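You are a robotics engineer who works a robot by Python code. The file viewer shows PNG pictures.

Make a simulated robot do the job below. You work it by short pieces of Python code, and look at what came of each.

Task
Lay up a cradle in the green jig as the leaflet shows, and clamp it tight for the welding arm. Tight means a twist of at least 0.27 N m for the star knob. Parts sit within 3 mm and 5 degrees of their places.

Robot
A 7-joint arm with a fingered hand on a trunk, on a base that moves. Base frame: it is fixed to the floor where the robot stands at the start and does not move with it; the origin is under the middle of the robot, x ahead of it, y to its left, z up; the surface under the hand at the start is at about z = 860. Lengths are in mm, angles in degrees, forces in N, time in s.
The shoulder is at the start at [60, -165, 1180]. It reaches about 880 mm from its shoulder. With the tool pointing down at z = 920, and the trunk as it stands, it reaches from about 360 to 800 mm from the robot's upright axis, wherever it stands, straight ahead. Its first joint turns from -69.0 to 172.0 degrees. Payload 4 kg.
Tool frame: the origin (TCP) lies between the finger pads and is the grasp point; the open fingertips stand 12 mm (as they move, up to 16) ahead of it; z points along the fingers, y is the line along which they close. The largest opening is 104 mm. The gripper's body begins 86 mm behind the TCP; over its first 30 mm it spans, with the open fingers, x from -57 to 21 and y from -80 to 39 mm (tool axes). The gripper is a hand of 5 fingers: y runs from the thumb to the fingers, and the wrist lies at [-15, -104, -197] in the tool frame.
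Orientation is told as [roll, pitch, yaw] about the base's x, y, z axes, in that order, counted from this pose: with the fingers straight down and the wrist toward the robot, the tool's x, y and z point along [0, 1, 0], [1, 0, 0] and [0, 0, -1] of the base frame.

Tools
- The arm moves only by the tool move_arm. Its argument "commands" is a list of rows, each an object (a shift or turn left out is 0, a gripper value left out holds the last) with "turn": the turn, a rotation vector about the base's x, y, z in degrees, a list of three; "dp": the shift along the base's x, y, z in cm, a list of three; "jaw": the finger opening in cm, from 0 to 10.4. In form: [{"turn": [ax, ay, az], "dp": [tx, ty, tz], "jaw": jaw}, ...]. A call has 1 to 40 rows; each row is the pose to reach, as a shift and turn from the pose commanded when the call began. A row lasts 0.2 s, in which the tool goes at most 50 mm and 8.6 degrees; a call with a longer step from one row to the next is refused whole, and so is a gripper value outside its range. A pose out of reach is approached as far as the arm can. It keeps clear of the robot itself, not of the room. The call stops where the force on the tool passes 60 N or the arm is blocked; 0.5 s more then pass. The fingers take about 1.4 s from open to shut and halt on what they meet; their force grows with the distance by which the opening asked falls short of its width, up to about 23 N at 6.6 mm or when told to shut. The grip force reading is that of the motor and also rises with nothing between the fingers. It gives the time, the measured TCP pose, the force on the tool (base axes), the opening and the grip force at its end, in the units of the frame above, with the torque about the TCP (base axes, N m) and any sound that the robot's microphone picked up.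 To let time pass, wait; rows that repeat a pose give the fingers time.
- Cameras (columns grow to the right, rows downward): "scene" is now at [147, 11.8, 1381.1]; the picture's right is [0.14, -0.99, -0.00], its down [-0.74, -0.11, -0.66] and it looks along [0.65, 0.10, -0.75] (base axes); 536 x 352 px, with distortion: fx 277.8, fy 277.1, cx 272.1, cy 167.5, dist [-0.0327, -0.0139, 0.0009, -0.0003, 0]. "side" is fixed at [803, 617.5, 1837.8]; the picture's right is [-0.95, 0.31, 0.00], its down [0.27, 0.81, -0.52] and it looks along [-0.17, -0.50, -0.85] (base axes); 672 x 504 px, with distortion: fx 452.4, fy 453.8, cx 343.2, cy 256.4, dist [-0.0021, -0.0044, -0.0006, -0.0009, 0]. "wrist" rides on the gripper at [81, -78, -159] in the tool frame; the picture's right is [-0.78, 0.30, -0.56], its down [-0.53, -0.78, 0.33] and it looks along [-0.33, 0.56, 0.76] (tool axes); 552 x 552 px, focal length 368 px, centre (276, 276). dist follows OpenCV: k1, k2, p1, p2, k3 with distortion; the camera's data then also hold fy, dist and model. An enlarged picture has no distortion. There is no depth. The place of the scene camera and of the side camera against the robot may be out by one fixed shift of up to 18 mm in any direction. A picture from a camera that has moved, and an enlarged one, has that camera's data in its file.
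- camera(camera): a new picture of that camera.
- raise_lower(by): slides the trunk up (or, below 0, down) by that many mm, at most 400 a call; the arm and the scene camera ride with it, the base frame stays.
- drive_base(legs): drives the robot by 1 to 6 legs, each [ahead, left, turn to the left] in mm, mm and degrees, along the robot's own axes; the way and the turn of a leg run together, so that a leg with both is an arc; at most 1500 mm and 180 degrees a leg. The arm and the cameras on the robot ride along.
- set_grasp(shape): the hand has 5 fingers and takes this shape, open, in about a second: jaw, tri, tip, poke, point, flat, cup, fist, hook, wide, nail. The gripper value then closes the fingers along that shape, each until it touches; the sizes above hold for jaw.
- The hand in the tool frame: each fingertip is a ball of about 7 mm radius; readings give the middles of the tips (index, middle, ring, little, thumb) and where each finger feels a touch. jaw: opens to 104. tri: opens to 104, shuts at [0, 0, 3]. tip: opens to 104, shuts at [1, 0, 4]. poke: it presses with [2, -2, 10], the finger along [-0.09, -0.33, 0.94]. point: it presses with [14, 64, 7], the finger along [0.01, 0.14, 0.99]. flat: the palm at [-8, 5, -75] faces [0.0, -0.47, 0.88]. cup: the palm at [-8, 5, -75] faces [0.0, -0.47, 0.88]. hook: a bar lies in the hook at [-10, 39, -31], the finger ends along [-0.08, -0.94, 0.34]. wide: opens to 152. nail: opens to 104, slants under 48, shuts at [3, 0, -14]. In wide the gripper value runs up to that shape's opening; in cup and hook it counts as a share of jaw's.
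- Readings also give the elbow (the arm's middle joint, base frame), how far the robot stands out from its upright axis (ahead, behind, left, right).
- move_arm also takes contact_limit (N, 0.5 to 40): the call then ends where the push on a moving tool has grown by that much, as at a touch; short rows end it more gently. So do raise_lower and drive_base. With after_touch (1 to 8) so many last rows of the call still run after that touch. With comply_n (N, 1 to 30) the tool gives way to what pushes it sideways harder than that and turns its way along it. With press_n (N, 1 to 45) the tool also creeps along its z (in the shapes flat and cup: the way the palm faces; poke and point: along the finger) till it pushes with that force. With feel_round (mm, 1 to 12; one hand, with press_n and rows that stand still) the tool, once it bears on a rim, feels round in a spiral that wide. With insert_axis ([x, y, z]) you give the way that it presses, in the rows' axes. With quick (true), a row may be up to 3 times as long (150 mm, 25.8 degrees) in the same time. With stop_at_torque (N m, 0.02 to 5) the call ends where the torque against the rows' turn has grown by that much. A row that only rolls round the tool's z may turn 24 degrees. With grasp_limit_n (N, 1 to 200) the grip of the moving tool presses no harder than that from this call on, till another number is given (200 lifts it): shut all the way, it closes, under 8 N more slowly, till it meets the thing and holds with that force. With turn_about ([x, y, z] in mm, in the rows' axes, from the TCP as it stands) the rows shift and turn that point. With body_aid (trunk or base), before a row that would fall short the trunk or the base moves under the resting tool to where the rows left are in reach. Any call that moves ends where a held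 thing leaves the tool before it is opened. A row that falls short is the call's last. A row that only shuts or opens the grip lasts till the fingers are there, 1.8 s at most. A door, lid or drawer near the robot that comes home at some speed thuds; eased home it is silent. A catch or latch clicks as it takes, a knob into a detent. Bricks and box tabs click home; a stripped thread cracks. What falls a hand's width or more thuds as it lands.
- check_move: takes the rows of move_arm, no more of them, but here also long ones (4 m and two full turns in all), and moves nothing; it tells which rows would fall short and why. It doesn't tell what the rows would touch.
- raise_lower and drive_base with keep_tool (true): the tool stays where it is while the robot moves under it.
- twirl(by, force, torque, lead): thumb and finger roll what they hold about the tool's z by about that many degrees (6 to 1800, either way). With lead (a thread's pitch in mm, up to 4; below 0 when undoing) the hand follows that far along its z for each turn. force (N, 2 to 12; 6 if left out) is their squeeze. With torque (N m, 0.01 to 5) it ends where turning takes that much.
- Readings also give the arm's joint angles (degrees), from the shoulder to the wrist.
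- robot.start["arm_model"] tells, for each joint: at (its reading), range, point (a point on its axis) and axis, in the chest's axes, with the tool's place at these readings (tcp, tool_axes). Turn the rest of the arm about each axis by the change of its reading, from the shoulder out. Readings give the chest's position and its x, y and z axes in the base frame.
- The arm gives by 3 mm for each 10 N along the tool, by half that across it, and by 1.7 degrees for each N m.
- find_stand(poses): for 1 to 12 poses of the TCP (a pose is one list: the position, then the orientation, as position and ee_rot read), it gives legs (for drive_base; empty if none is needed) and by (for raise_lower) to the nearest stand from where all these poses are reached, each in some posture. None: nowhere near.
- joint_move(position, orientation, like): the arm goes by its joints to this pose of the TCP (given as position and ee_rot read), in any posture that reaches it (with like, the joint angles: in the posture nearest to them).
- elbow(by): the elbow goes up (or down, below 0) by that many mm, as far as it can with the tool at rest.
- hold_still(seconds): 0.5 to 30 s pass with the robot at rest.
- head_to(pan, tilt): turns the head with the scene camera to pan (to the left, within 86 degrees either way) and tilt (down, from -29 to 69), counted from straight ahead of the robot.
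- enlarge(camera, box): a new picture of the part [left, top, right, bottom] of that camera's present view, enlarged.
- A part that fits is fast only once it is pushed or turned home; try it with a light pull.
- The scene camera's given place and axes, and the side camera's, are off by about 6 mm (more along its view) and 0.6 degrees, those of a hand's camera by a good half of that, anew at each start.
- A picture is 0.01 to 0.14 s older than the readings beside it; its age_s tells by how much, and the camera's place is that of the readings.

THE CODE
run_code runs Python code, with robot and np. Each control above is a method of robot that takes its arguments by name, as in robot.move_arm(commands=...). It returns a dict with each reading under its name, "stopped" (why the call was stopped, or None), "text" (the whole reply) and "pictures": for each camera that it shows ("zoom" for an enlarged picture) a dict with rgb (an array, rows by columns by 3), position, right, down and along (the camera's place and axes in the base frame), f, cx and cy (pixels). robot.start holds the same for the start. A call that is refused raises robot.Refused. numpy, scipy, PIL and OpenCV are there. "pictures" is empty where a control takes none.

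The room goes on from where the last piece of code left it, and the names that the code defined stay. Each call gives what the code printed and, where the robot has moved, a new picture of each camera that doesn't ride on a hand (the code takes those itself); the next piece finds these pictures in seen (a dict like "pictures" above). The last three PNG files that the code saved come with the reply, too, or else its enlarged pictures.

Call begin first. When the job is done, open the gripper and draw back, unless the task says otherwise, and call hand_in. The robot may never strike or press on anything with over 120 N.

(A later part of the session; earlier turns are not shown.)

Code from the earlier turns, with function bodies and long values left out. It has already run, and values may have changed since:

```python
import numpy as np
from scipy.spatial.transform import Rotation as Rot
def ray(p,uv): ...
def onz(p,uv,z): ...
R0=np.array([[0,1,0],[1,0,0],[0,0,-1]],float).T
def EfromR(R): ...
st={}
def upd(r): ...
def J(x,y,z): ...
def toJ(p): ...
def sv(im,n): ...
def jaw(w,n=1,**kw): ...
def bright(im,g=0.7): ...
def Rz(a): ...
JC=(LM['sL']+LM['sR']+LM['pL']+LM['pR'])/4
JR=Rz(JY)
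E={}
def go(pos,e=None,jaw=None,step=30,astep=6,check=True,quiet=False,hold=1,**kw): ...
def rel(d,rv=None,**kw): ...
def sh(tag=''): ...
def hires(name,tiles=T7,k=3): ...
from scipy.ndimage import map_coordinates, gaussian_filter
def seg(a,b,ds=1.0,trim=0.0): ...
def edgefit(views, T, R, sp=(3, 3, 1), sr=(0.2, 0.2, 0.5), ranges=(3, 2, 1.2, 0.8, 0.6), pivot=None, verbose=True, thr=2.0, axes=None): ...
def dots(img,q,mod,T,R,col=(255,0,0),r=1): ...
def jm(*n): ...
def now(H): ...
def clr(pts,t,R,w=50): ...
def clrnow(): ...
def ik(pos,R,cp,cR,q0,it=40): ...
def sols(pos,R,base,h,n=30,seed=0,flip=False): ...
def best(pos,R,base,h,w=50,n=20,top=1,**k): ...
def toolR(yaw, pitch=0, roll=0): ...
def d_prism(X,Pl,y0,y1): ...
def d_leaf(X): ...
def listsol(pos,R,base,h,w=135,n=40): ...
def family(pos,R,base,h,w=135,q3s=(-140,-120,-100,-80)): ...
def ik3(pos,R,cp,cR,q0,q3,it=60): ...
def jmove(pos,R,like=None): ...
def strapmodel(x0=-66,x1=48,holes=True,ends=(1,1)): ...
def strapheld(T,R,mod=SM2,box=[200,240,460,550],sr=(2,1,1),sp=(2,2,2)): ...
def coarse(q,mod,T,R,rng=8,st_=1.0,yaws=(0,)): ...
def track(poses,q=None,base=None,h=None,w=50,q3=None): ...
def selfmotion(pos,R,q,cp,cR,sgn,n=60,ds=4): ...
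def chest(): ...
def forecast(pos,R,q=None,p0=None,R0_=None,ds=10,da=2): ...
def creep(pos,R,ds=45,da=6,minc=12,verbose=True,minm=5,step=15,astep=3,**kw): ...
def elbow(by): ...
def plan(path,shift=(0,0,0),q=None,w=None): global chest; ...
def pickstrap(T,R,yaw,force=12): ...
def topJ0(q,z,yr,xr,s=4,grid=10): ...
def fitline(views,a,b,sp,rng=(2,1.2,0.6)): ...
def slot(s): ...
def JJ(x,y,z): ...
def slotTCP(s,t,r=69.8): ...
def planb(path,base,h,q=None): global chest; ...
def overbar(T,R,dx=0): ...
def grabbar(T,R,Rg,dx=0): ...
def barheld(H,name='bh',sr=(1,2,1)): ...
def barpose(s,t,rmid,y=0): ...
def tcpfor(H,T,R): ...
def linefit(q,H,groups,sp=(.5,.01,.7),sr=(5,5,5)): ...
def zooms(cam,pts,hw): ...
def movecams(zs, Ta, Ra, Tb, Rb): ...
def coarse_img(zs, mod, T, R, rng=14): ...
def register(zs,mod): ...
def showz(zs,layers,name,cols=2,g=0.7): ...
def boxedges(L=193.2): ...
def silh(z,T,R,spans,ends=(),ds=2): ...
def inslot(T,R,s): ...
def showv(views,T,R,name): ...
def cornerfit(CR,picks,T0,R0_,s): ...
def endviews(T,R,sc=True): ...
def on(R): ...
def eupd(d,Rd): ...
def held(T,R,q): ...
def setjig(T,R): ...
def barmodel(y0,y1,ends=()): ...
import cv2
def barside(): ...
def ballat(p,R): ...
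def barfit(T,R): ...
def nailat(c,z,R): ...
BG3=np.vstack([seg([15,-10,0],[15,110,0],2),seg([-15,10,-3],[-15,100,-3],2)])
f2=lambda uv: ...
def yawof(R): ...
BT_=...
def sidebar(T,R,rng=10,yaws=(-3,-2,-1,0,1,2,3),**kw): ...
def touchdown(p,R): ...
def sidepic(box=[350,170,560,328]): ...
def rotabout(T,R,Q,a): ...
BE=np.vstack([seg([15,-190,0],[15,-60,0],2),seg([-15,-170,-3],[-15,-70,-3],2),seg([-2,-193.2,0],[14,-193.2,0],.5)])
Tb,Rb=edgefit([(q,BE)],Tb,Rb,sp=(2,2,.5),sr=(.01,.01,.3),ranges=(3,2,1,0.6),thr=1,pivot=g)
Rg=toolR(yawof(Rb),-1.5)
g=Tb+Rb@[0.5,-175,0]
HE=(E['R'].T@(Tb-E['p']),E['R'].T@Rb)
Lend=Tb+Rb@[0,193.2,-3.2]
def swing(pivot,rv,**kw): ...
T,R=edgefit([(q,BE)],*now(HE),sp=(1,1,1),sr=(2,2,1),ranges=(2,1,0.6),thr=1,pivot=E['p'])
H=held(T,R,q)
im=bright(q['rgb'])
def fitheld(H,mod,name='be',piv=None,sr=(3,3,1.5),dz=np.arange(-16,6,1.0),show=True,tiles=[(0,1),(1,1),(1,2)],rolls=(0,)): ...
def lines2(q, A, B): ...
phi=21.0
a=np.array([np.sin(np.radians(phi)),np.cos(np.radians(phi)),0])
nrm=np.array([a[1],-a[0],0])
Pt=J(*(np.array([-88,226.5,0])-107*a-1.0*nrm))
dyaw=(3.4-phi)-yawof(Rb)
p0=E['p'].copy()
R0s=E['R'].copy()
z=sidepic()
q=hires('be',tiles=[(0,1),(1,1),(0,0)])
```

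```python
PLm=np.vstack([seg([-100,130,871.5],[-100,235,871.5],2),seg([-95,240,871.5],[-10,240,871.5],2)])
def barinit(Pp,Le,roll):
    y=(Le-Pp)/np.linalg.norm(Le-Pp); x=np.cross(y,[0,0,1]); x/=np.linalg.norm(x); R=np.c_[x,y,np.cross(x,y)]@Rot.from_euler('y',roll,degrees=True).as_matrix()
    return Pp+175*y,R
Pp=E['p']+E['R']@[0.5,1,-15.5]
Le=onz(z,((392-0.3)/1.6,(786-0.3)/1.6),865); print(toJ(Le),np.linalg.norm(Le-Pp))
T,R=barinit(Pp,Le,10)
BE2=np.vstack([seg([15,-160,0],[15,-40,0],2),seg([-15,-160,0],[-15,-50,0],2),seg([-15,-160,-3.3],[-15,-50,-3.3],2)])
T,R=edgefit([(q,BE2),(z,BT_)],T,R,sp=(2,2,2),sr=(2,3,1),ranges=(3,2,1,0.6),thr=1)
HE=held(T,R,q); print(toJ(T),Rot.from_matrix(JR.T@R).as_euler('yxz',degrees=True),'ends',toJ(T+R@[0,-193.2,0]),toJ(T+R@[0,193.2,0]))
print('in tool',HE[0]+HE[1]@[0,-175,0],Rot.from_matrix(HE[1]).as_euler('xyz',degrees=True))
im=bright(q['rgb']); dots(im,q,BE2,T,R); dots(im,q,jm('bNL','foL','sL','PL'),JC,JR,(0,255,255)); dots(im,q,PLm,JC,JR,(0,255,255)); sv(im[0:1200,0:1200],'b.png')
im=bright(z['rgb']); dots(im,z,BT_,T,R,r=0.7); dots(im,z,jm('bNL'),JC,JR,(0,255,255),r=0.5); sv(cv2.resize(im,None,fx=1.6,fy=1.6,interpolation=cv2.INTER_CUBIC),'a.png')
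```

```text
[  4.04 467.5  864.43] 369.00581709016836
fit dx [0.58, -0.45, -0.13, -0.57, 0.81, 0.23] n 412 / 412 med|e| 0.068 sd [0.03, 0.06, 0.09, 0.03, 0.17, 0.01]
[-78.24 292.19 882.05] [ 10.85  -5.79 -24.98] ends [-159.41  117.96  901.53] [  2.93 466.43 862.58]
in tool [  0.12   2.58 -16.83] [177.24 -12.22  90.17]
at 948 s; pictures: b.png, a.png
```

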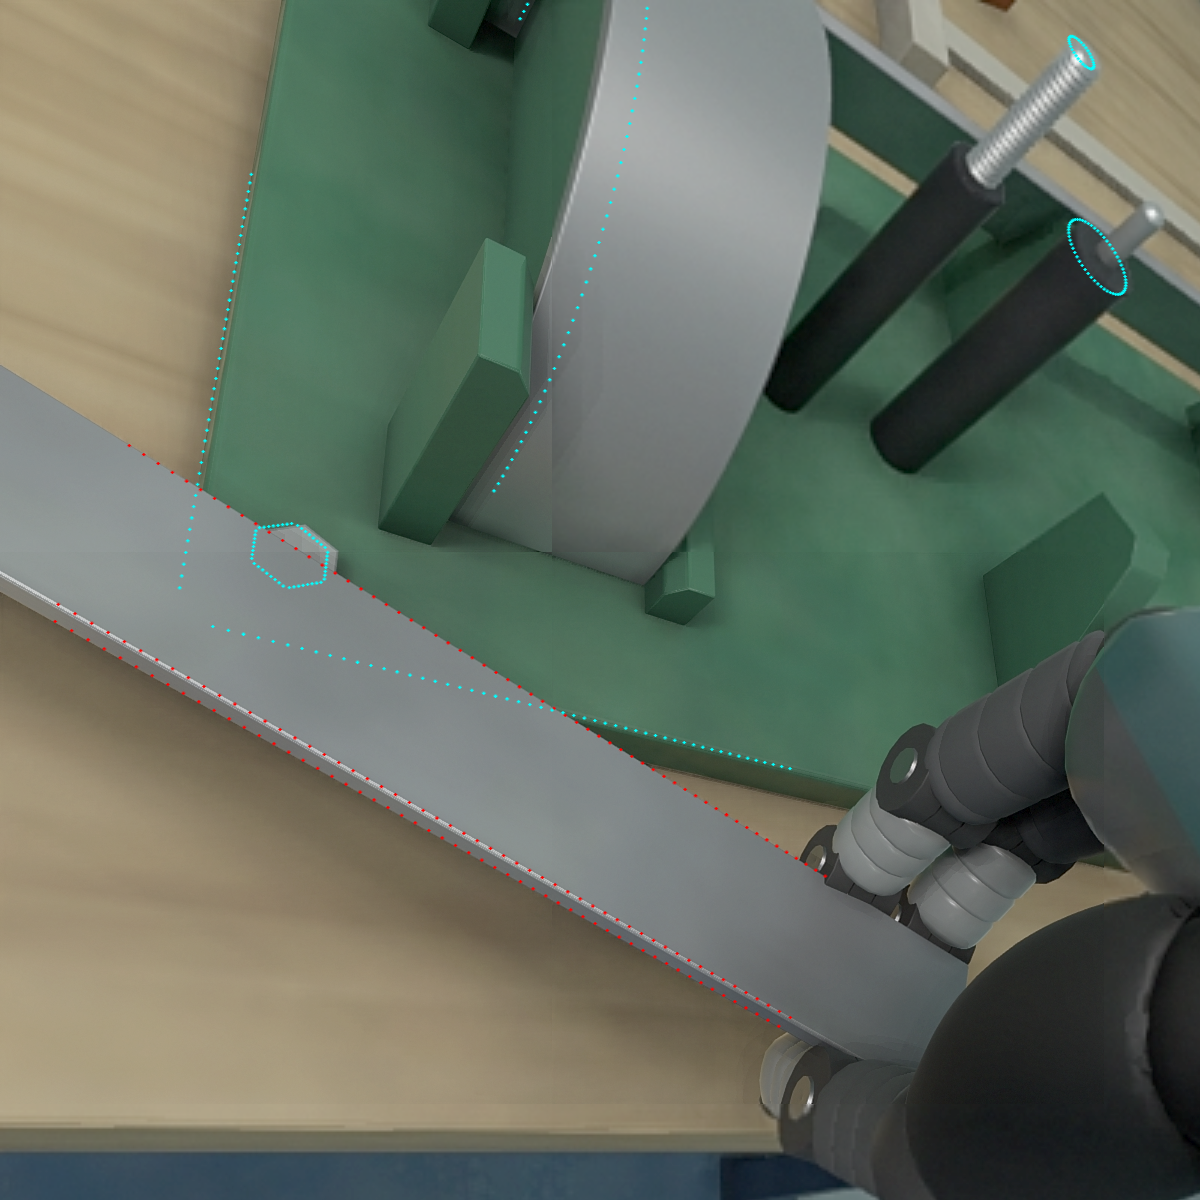

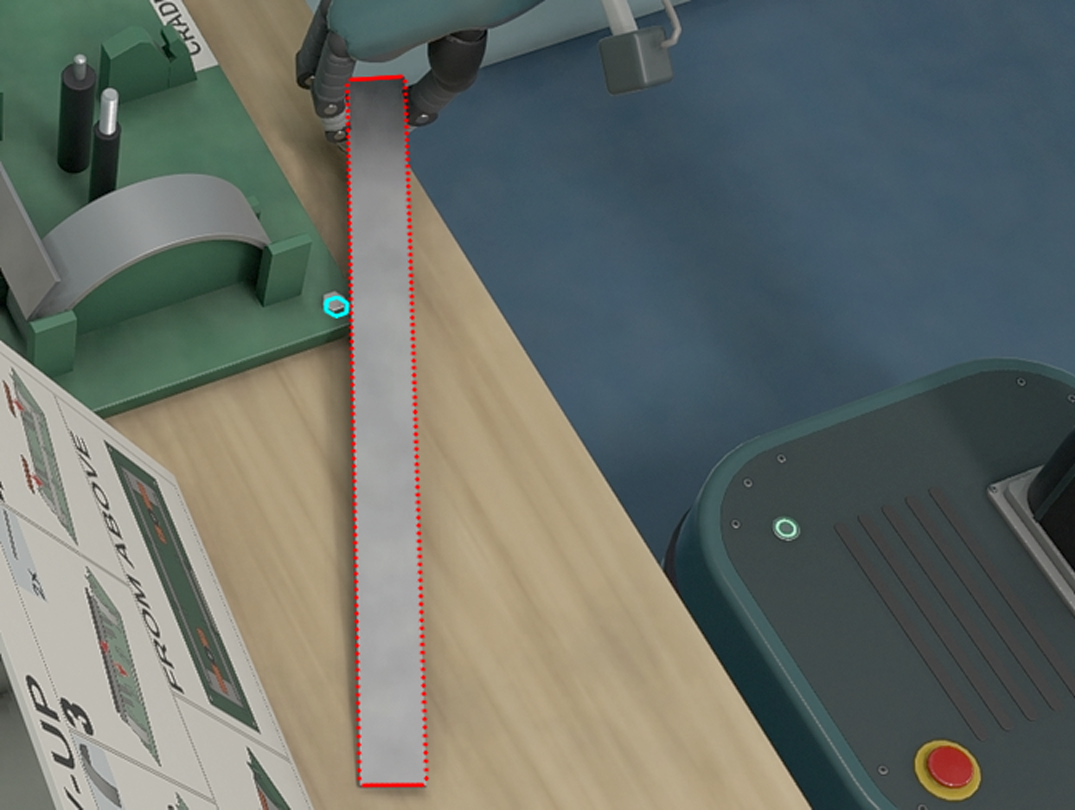

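```python
Pt=J(-126.9,123.9,0); Pt[2]=883.0
Rt=Rz(4.2)@E['R']
go(Pt,Rt,step=4,astep=0.7,contact_limit=3,hold=2); assert not st['stopped']
for w in (14,18,22):
    jaw(w,2); sh()
q=hires('be',tiles=[(0,1),(1,1),(0,0)]); sv(bright(q['rgb'])[200:1400,0:1200],'b.png')
z=sidepic(); sv(bright(cv2.resize(z['rgb'],None,fx=1.6,fy=1.6,interpolation=cv2.INTER_CUBIC)),'a.png')
```

```text
est [384.28 -71.83 883.43] [ -3.09  -1.46 -17.79] F [-0.4, 0.5, -1.3] T [0.01, -0.01, -0.03] open 11.7 ff 10.7 stop None {'mean force': [0.22, 0.02, -1.4], 'touch': [[9.0, 14.7, -11.0], [-8.7, 15.9, -11.3], None, None, [0.3, -14.2, -16.4]]}
 est [384.28 -71.83 883.43] [ -3.09  -1.46 -17.79] F [0.5, -0.1, -1.4] T [-0.02, -0.04, -0.02] open 13.6 ff 0.0 stop None {'mean force': [0.51, 0.21, -1.42], 'touch': [[9.8, 14.9, -10.9], None, None, None, [-0.8, -13.5, -14.4]]}
 est [384.28 -71.83 883.43] [ -3.09  -1.46 -17.79] F [0.1, 0.1, -1.7] T [0.01, 0.0, -0.02] open 18.4 ff 0.1 stop None {'mean force': [-0.03, -0.47, -1.65], 'touch': [[9.1, 17.2, -10.3], [-8.8, 17.5, -11.0], None, None, [0.4, -12.8, -11.1]]}
 est [384.28 -71.83 883.43] [ -3.09  -1.46 -17.79] F [-0.4, -0.1, -1.8] T [0.03, 0.04, -0.02] open 22.1 ff 0.1 stop None {'mean force': [0.1, -0.55, -1.45], 'touch': [None, [-8.9, 17.3, -9.2], None, None, None]}
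at 952 s; pictures: scene, side, b.png, a.png
```

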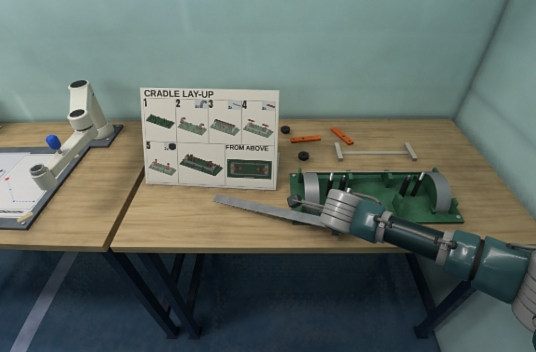

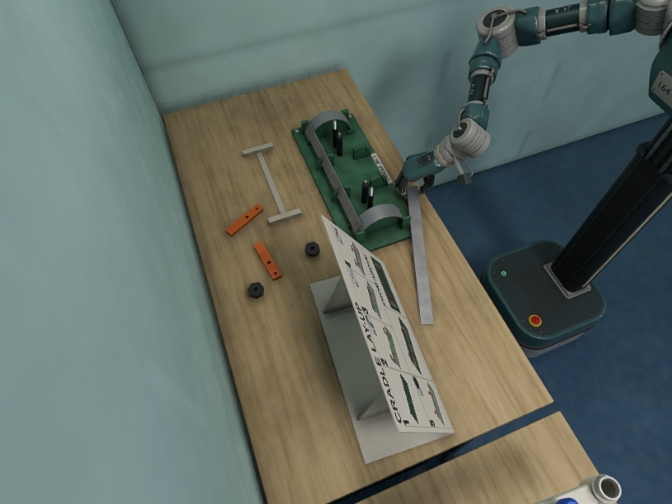

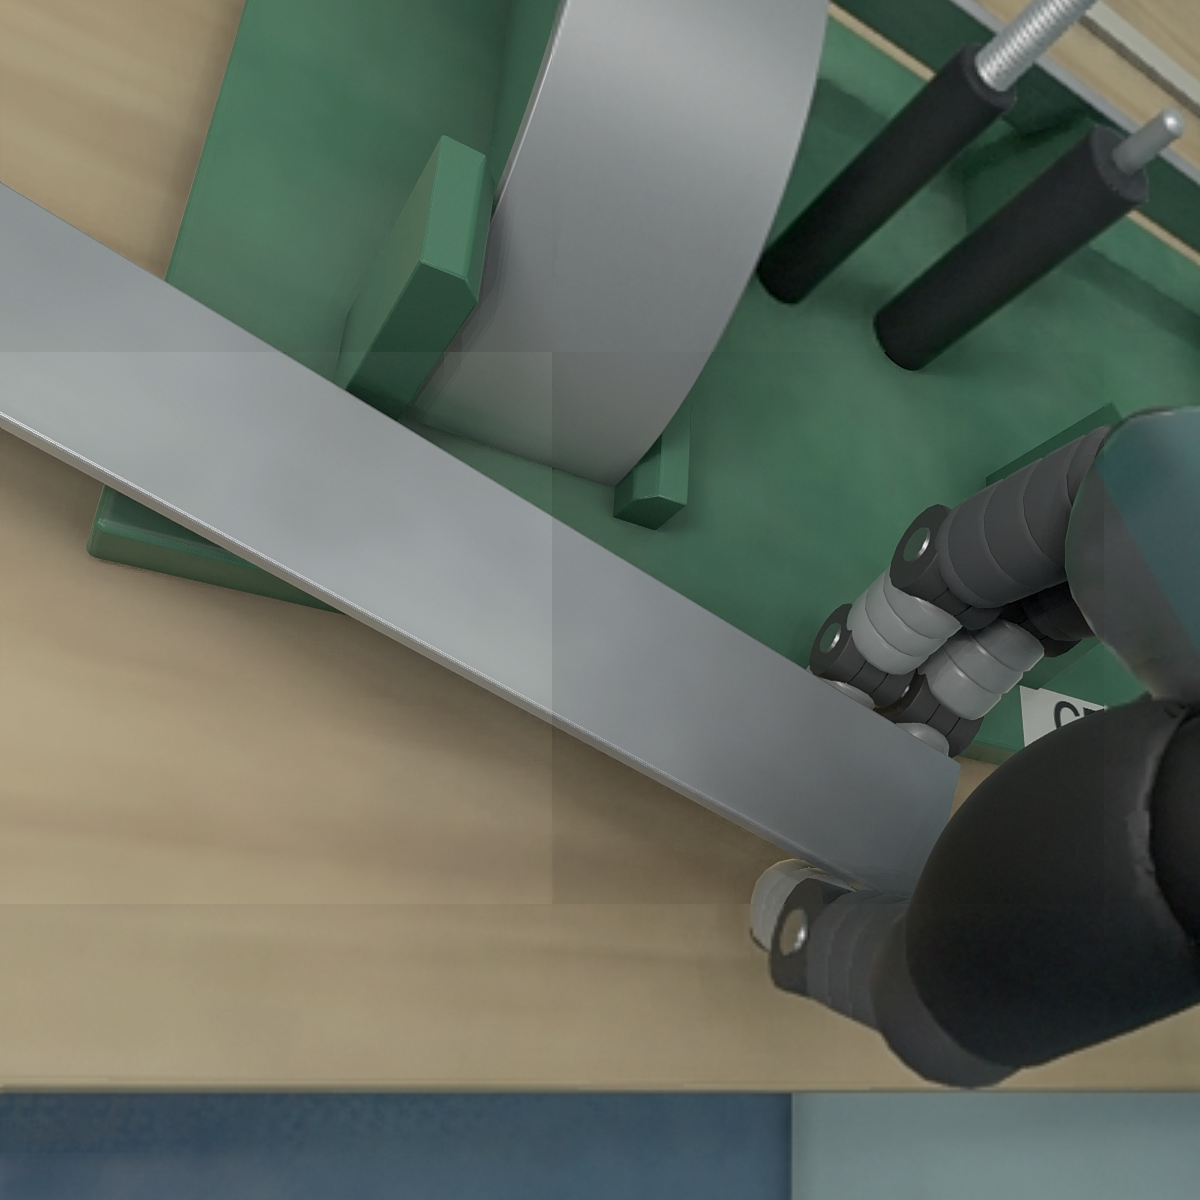

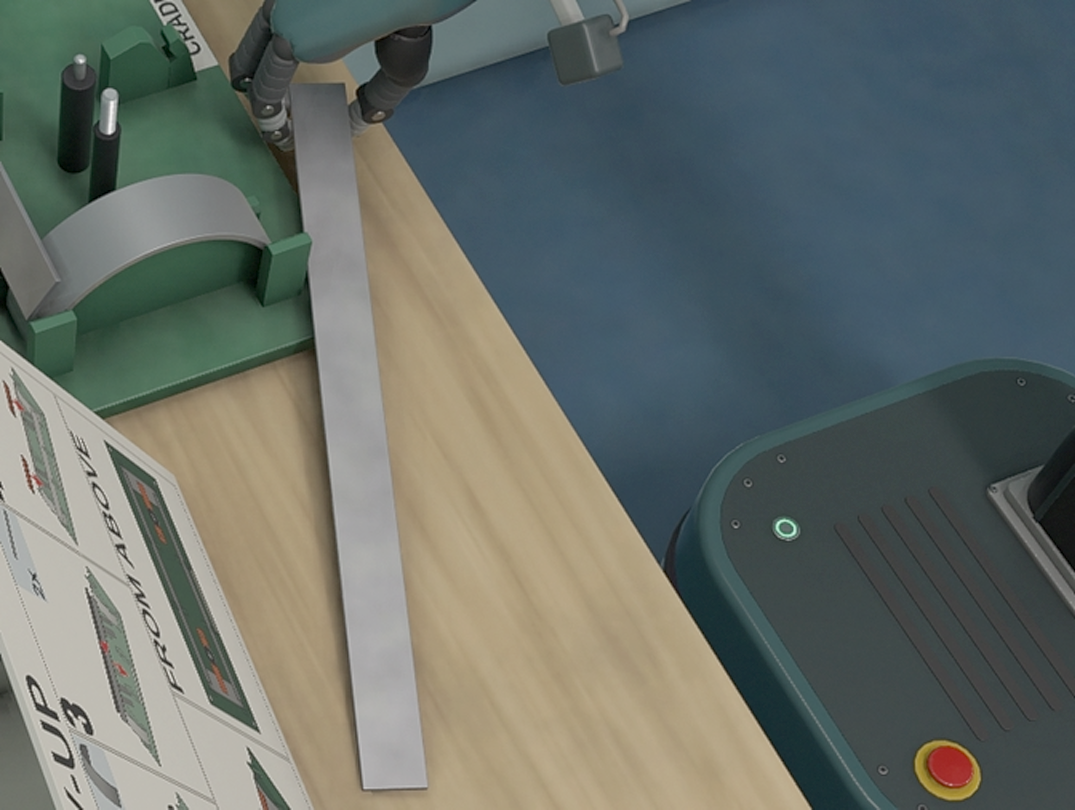

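```python
rel([0,0,-1.5],quiet=True)
for w in (25.2,28.4,31.6,35):
    jaw(w,3); sh()
q=hires('be',tiles=[(0,1),(1,1),(0,0)]); sv(bright(q['rgb'])[200:1400,0:1200],'b.png')
z=sidepic(); sv(bright(cv2.resize(z['rgb'],None,fx=1.6,fy=1.6,interpolation=cv2.INTER_CUBIC)),'a.png')
```

```text
est [384.11 -71.17 882.15] [ -3.03  -1.44 -17.83] F [0.1, 0.5, -0.6] T [-0.02, 0.02, 0.0] open 27.3 ff 4.2 stop None {'mean force': [-0.03, -0.04, -0.96], 'touch': [None, None, None, None, [-0.3, -15.3, -1.8]]}
 est [384.11 -71.17 882.15] [ -3.03  -1.44 -17.83] F [-0.1, -0.5, 0.1] T [0.0, 0.06, 0.0] open 28.5 ff 0.0 stop None {'mean force': [0.16, 0.04, -0.54]}
 est [384.11 -71.17 882.15] [ -3.03  -1.44 -17.83] F [-0.1, -0.6, 1.1] T [-0.05, -0.01, -0.01] open 31.8 ff 0.1 stop None {'mean force': [-0.18, -0.14, 0.14], 'touch': [[12.1, 24.2, 11.6], None, None, None, None]}
 est [384.11 -71.17 882.15] [ -3.03  -1.44 -17.83] F [-2.6, 0.2, 2.1] T [0.01, 0.02, 0.07] open 35.1 ff 0.2 stop None {'mean force': [-1.98, 0.13, 1.21], 'touch': [[12.3, 24.8, 10.9], None, None, None, None]}
at 957 s; pictures: scene, side, b.png, a.png
```

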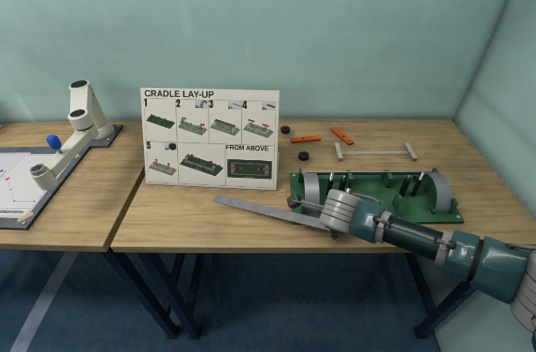

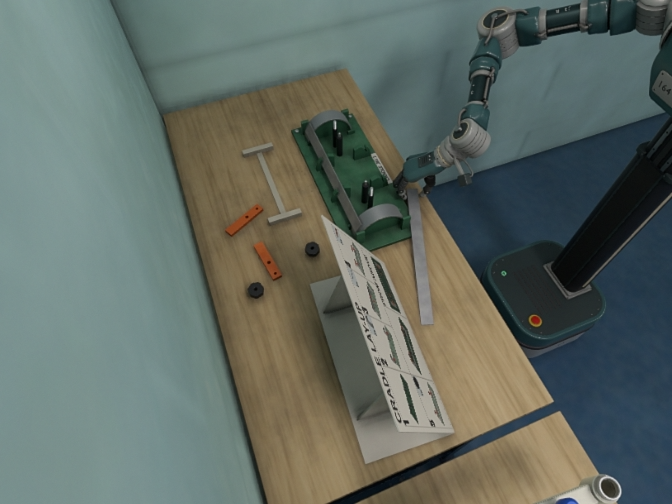

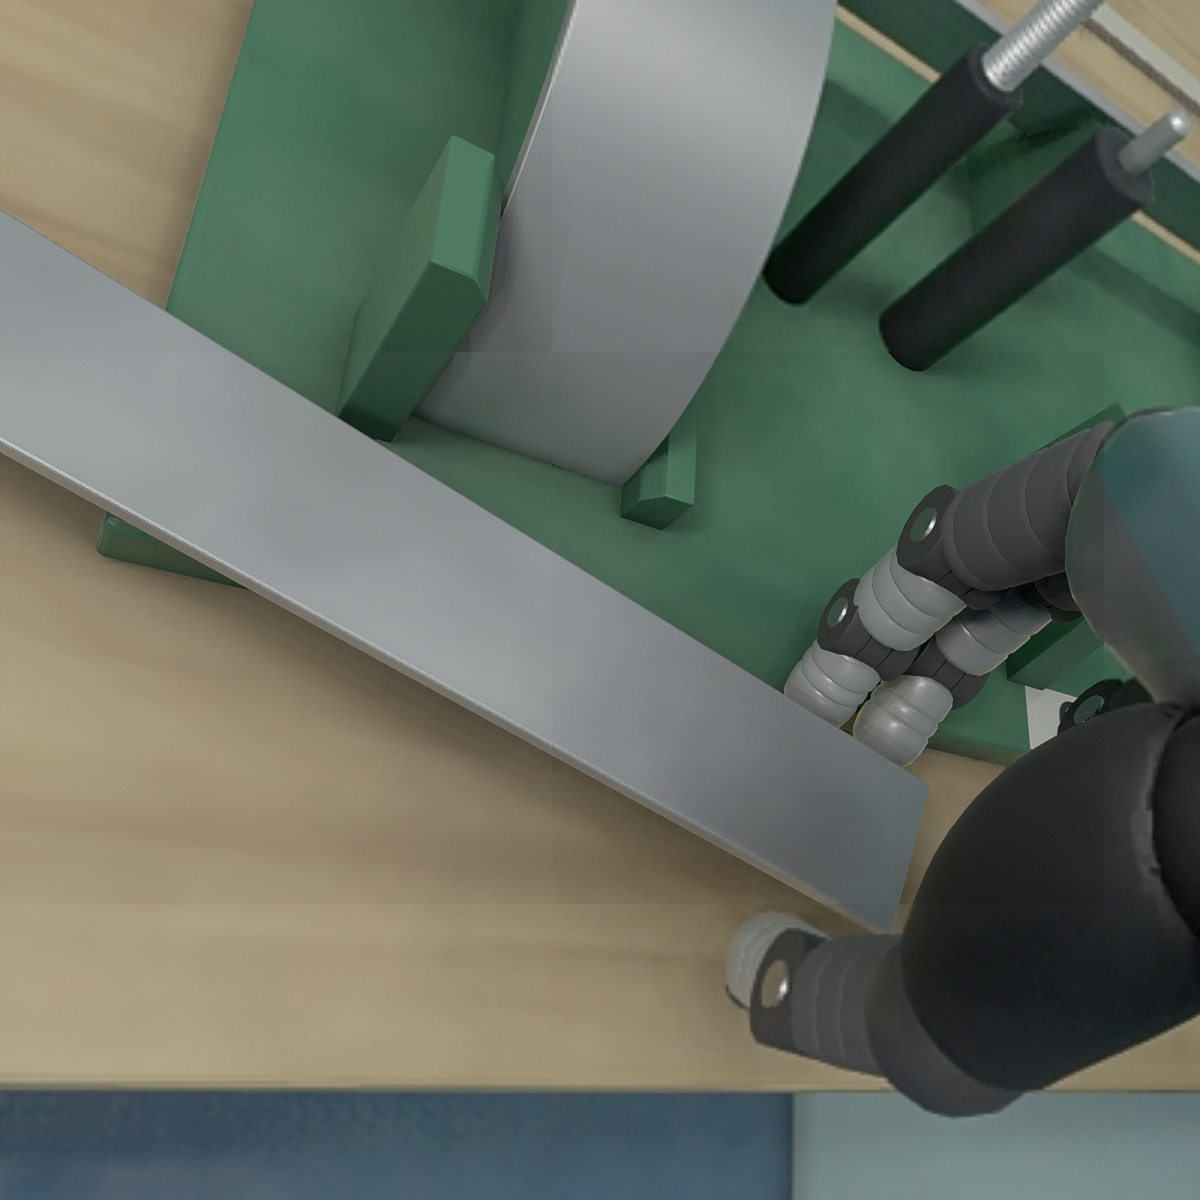

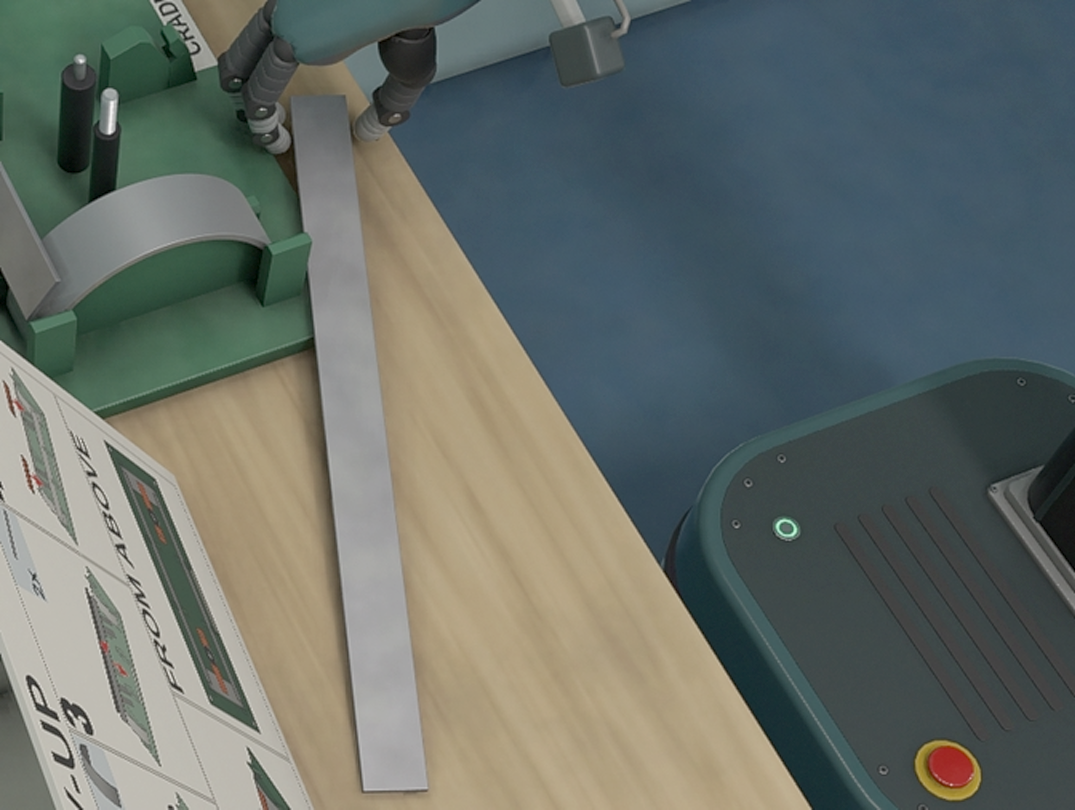

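```python
rel([-0.5,0,12],step=3,quiet=True); rel([0,0,50],step=12,hold=3)
q=hires('be',tiles=[(0,1),(1,1),(0,0),(1,2),(1,0)]); z=sidepic()
Tj,Rj=edgefit([(q,jm('sL','PL')),(q,np.vstack([seg([-100,90,871.5],[-100,140,871.5],2),seg([-50,240,871.5],[60,240,871.5],2)]))],JC,JR,sp=(1.5,1.5,.5),sr=(.05,.05,.1),ranges=(2,1,0.6),thr=1); print(Tj)
T,R=barinit(J(-126.5,124.5,884),J(3,467,862.7),0)
BE2=np.vstack([seg([15,-190,0],[15,0,0],2),seg([-15,-160,0],[-15,-10,0],2),seg([-15,-160,-3.3],[-15,-10,-3.3],2),seg([0,-193.2,0],[14,-193.2,0],.5)])
T,R=edgefit([(q,BE2),(z,BT_)],T,R,sp=(2,2,2),sr=(2,3,1),ranges=(3,2,1,0.6),thr=1)
print(T,toJ(T),Rot.from_matrix(JR.T@R).as_euler('yxz',degrees=True),'ends',toJ(T+R@[0,-193.2,0]),toJ(T+R@[0,193.2,0]))
im=bright(q['rgb']); dots(im,q,BE2,T,R); dots(im,q,jm('sL','PL'),Tj,Rj,(0,255,255)); sv(im[0:1400,0:1200],'b.png')
Tb,Rb=T,R
```

```text
est [384.12 -71.2  944.02] [ -3.02  -1.45 -17.89] F [0.5, -0.3, -0.5] T [-0.02, 0.01, -0.07] open 35.2 ff 0.0 stop None {'mean force': [0.01, -0.09, -0.09]}
fit dx [-0.94, 0.5, 0.67, 0.02, -0.01, 0.07] n 165 / 169 med|e| 0.034 sd [0.68, 0.59, 0.13, 0.04, 0.04, 0.05]
[ 517.48 -187.88    1.47]
fit dx [-1.07, -1.71, -3.23, -0.79, -1.24, 0.29] n 461 / 515 med|e| 0.045 sd [0.02, 0.06, 0.09, 0.03, 0.23, 0.01]
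[435.56  94.29 871.37] [-66.38 286.52 870.71] [ -1.21  -4.12 -20.43] ends [-133.64  105.94  884.59] [  0.87 467.1  856.82]
at 960 s; pictures: scene, side, b.png
```

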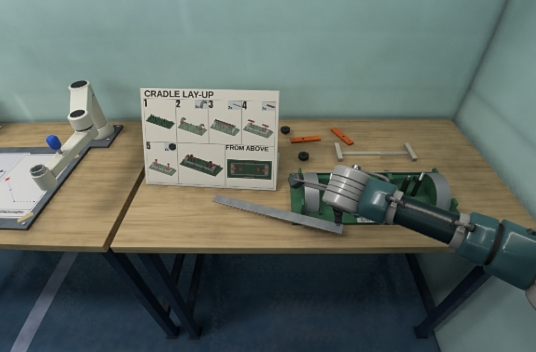

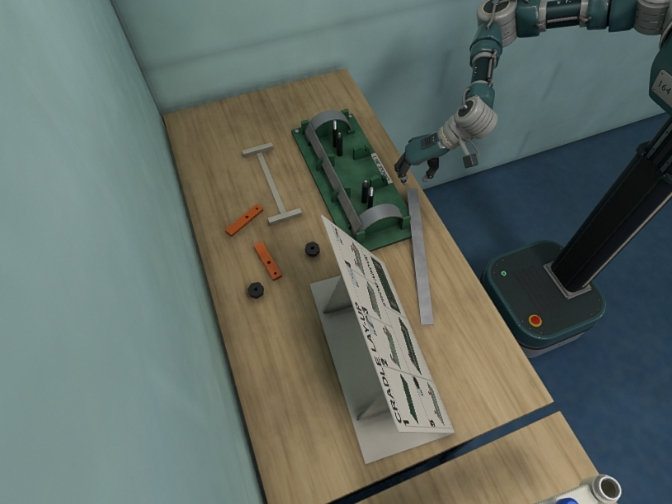

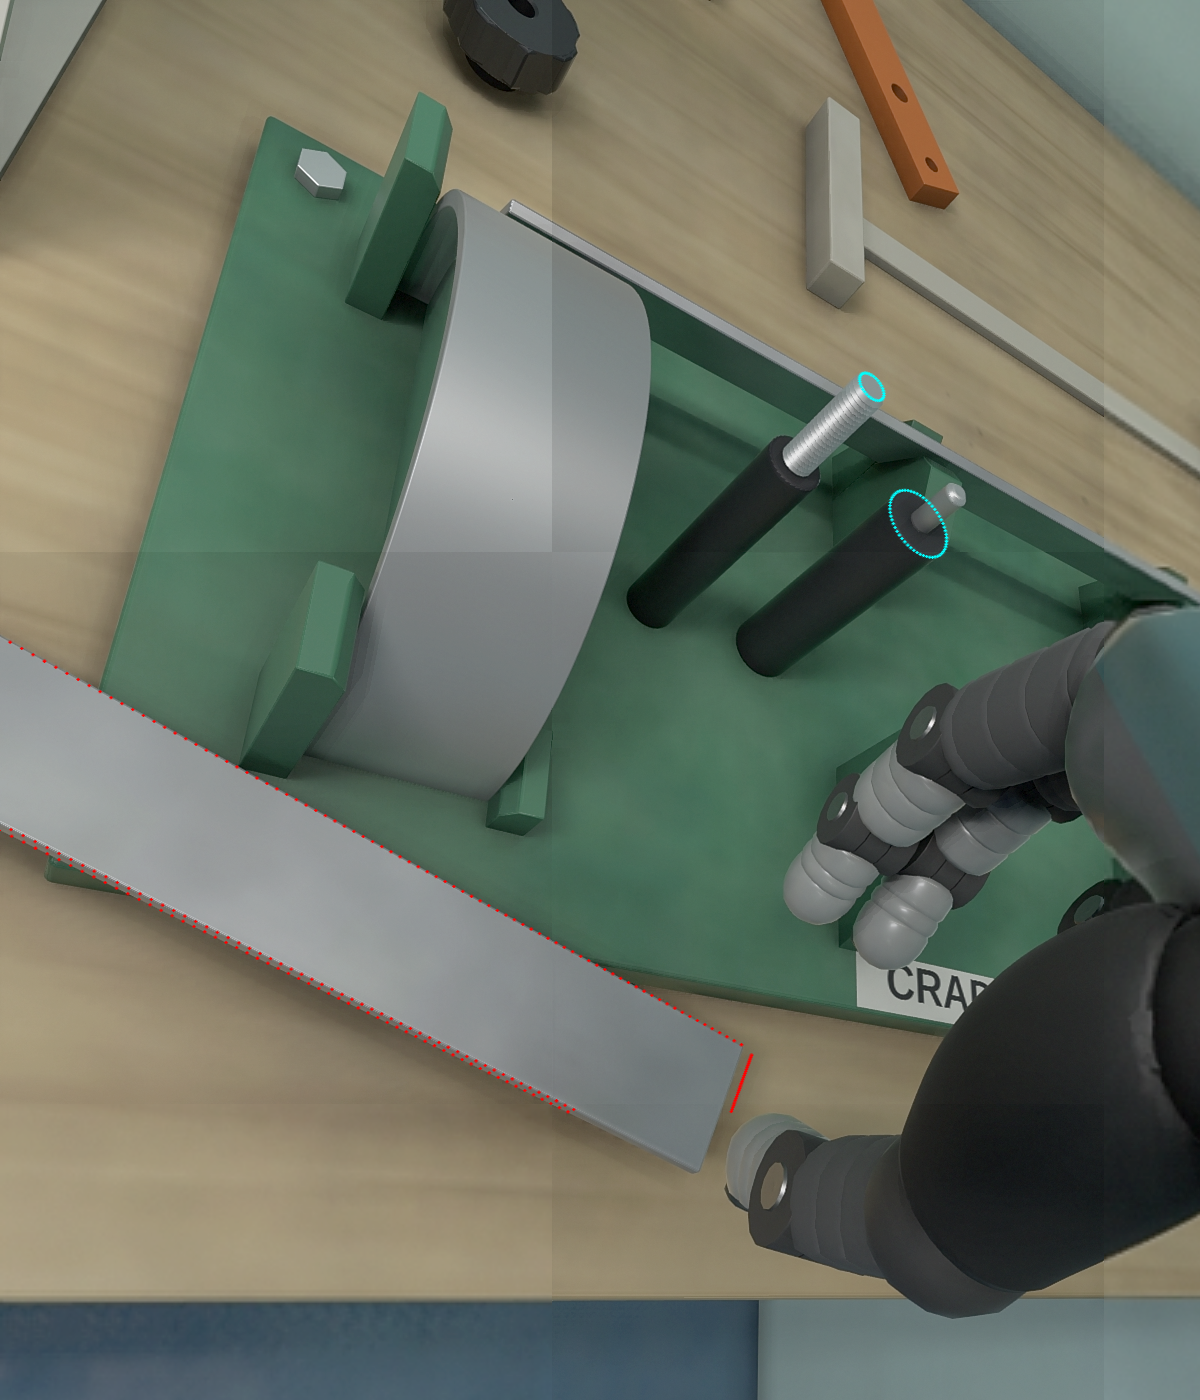

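```python
q0=q
T,R=barinit(J(-126.5,125.5,882),J(3,468,862.6),0)
T,R=edgefit([(q0,BE2),(z,BT_)],T,R,sp=(2,2,.05),sr=(1,2,1),ranges=(3,2,1,0.6),thr=1,pivot=T+R@[0,193.2,0])
def rep(T,R): print(T,toJ(T),Rot.from_matrix(JR.T@R).as_euler('yxz',degrees=True),'ends',toJ(T+R@[0,-193.2,0]),toJ(T+R@[0,193.2,0]))
rep(T,R); Tb,Rb=T,R
Rg=Rb@Rot.from_euler('y',-1.5,degrees=True).as_matrix()@R0
print(EfromR(Rg))
rel([0,0,25],quiet=True)
ok=creep([Tb[0]-10,Tb[1],968],Rg,verbose=False,contact_limit=4,ds=60); assert ok
go(Tb+Rb@[0,0,50],Rg,step=10,contact_limit=3,hold=2); assert not st['stopped']
q=hires('be',tiles=[(0,1),(1,1),(0,0),(1,2),(2,2)]); z=sidepic()
BC=np.vstack([seg([15,-30,0],[15,120,0],2),seg([-15,-20,0],[-15,100,0],2),seg([-15,-20,-3.3],[-15,100,-3.3],2)])
T,R=edgefit([(q,BC)],Tb,Rb,sp=(1.5,.01,1),sr=(.5,1,.3),ranges=(2,1,0.6),thr=1); rep(T,R)
im=bright(q['rgb']); dots(im,q,boxedges(),T,R); sv(im,'b.png')
sv(bright(cv2.resize(z['rgb'],None,fx=1.6,fy=1.6,interpolation=cv2.INTER_CUBIC)),'a.png')
```

```text
fit dx [-3.98, 3.14, -0.0, -0.19, -0.18, 0.16] n 453 / 515 med|e| 0.09 sd [0.5, 0.54, 0.05, 0.03, 0.03, 0.01]
[436.36  95.96 872.8 ] [-65.48 288.14 872.14] [ -0.17  -3.22 -20.56] ends [-133.21  107.53  882.99] [  2.25 468.75 861.29]
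[ -3.25  -1.67 -17.12]
[427.05  95.45 968.26] [ 69.  17. -80.  80.  30. -87.  82.] [160.7, -154.9, 1174.4] ((105, 'hand2'), (462, 'hand2')) [0.1, 0.1, -0.4] 
 est [435.94  98.42 922.52] [ -3.25  -1.7  -17.01] F [0.2, -0.4, 0.5] T [-0.04, 0.02, 0.0] open 35.2 ff 0.0 stop None {'mean force': [-0.15, -0.24, 0.42]}
fit dx [0.66, -0.0, -0.38, -0.44, -0.02, 0.11] n 191 / 195 med|e| 0.028 sd [0.27, 0.01, 0.68, 0.31, 0.53, 0.13]
[436.99  95.74 872.42] [-64.87 287.89 871.76] [ -0.19  -3.66 -20.45] ends [-132.23  107.23  884.1 ] [  2.5  468.54 859.41]
at 971 s; pictures: scene, side, b.png, a.png
```

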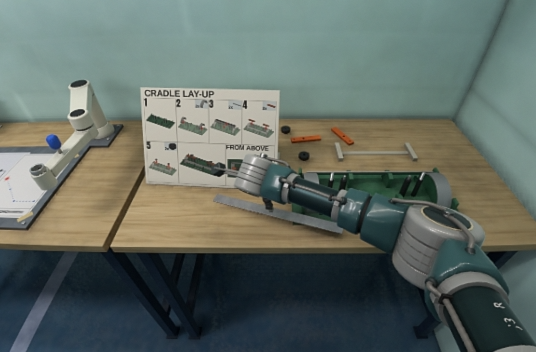

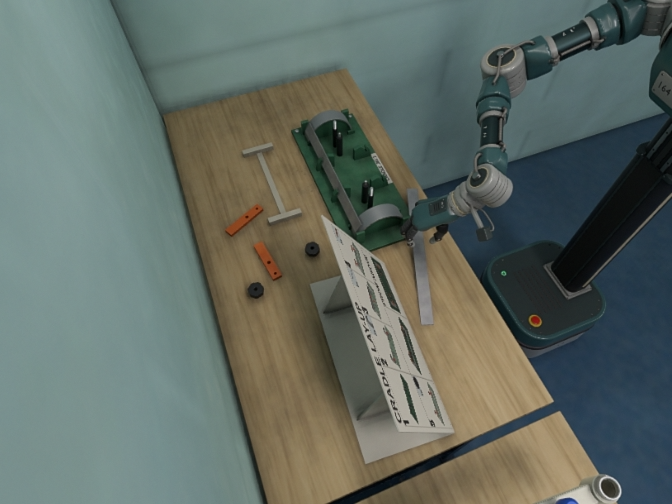

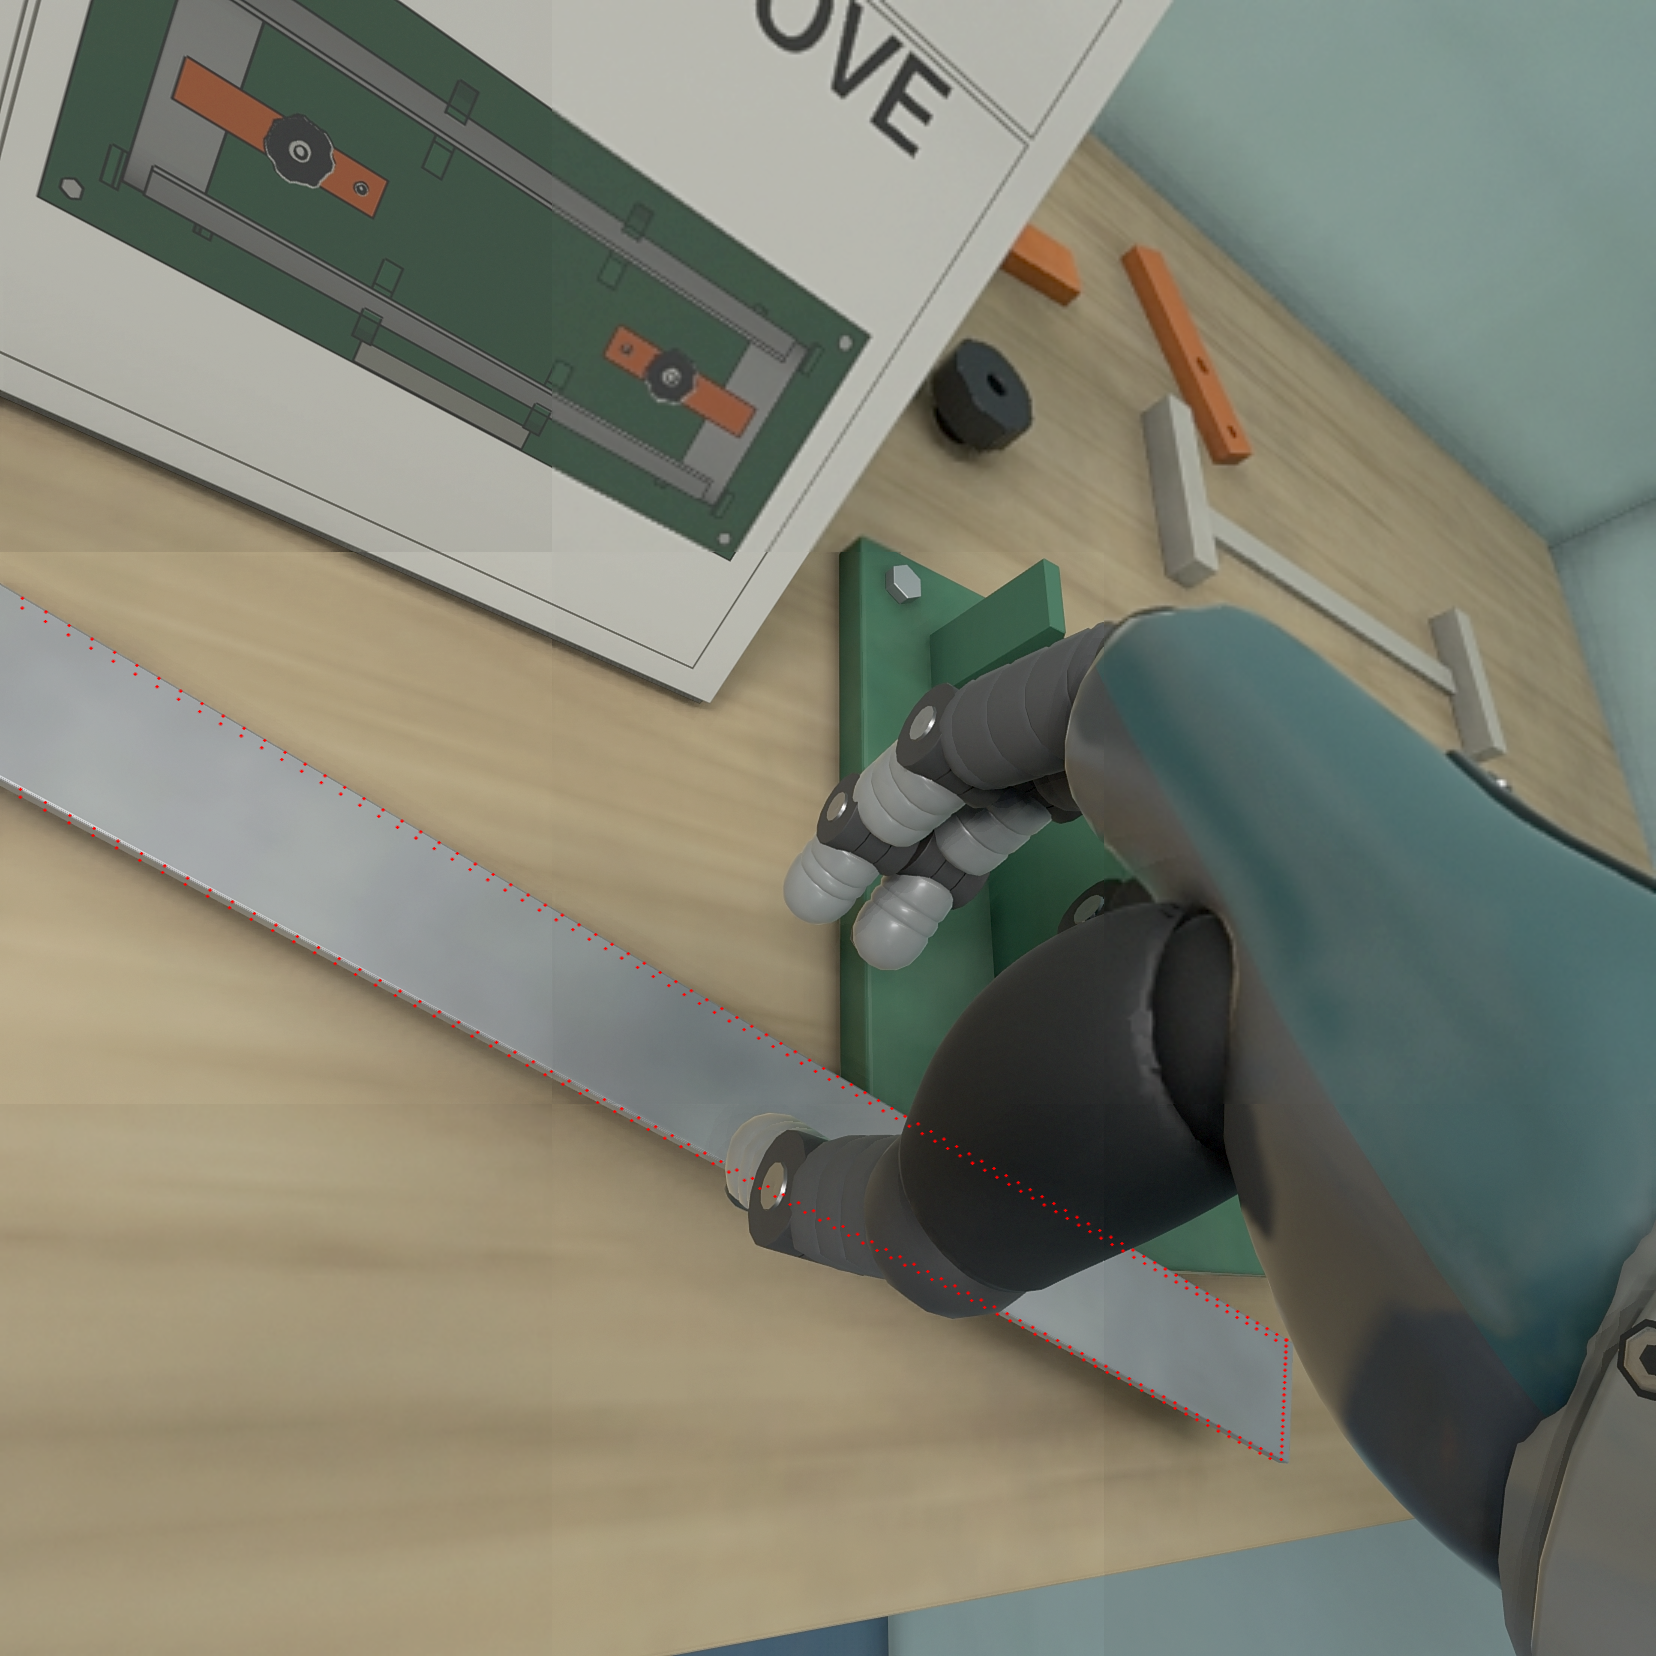

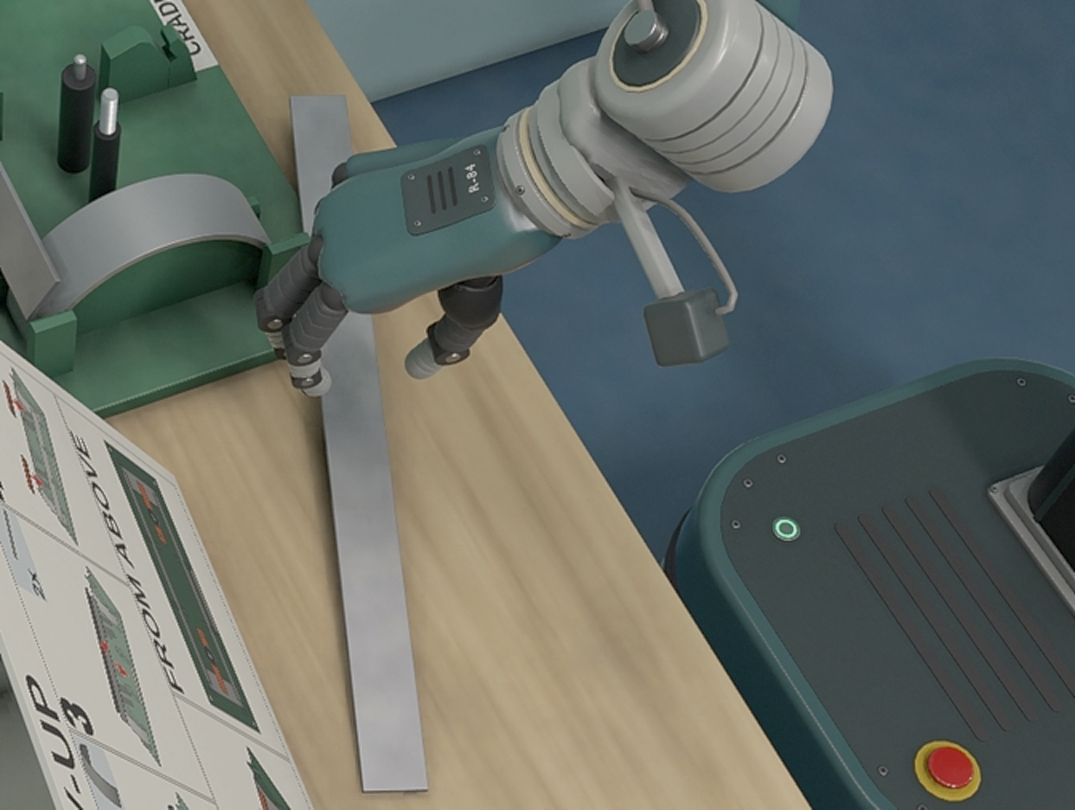

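```python
Tb=T+R@[0,-0.6,0]; Rb=JR@Rot.from_euler('yxz',[0,-3.1,-20.5],degrees=True).as_matrix()
Rg=Rb@Rot.from_euler('y',-1.5,degrees=True).as_matrix()@R0
jaw(38.5,2)
go(Tb+Rb@[0.7,0,22],Rg,step=5,contact_limit=2.5); assert not st['stopped']
go(Tb+Rb@[0.7,0,4],Rg,step=3,contact_limit=2.5); assert not st['stopped']
go(Tb+Rb@[0.7,0,-4],Rg,step=1,contact_limit=2)
upd(robot.hold_still(seconds=0.6)); sh(); print(st['fingertips'])
q=hires('be',tiles=[(0,1),(1,1),(1,2)]); sv(bright(q['rgb'])[500:1400,300:1200],'b.png')
z=sidepic([380,180,490,263]); sv(bright(cv2.resize(z['rgb'],None,fx=1.6,fy=1.6,interpolation=cv2.INTER_CUBIC)),'a.png')
T,R=edgefit([(q,BG3)],Tb,Rb,sp=(1.5,.01,1),sr=(.5,1,.3),ranges=(2,1,0.6),thr=1); H=held(T,R,q); print(H[0],Rot.from_matrix(H[1]).as_euler('xyz',degrees=True))
```

```text
est [437.77  96.26 894.42] [ -3.15  -1.59 -17.23] F [0.5, -0.2, 0.6] T [0.01, 0.0, 0.02] open 37.5 ff 0.2 stop None 
 est [437.59  95.31 876.55] [ -2.94  -1.5  -17.23] F [0.2, 0.5, 0.0] T [0.0, -0.01, 0.01] open 37.5 ff 0.1 stop None 
 est [437.51  95.67 871.95] [ -2.84  -1.48 -17.04] F [-0.3, 0.3, 0.4] T [0.01, -0.03, -0.01] open 38.4 ff 0.1 stop stopped in row 5: the force on the tool changed by as much as was asked; the commanded pose now lies on the row's line, as far along as the tool got {'stopped in row 5': "the force on the tool changed by as much as was asked; the commanded pose now lies on the row's line, as far along as the tool got"}
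 est [437.51  95.67 871.95] [ -2.84  -1.48 -17.04] F [0.0, -0.1, 0.6] T [0.02, 0.01, 0.0] open 38.6 ff 0.0 stop None {'mean force': [-0.28, -0.05, 0.52], 'touch': [None, None, None, None, [4.0, -30.7, 12.8]]}
[[9.3, 26.5, 3.7], [-7.5, 25.6, 3.2], [-24.5, -7.5, -55.0], [-36.4, -8.5, -62.2], [-0.2, -28.5, 3.3]]
fit dx [1.07, -0.0, -1.98, -0.86, 2.93, 0.09] n 105 / 105 med|e| 0.054 sd [0.4, 0.01, 0.79, 0.32, 0.63, 0.19]
[-0.72  0.51  1.51] [178.85  -4.41  90.  ]
at 977 s; pictures: scene, side, b.png, a.png
```

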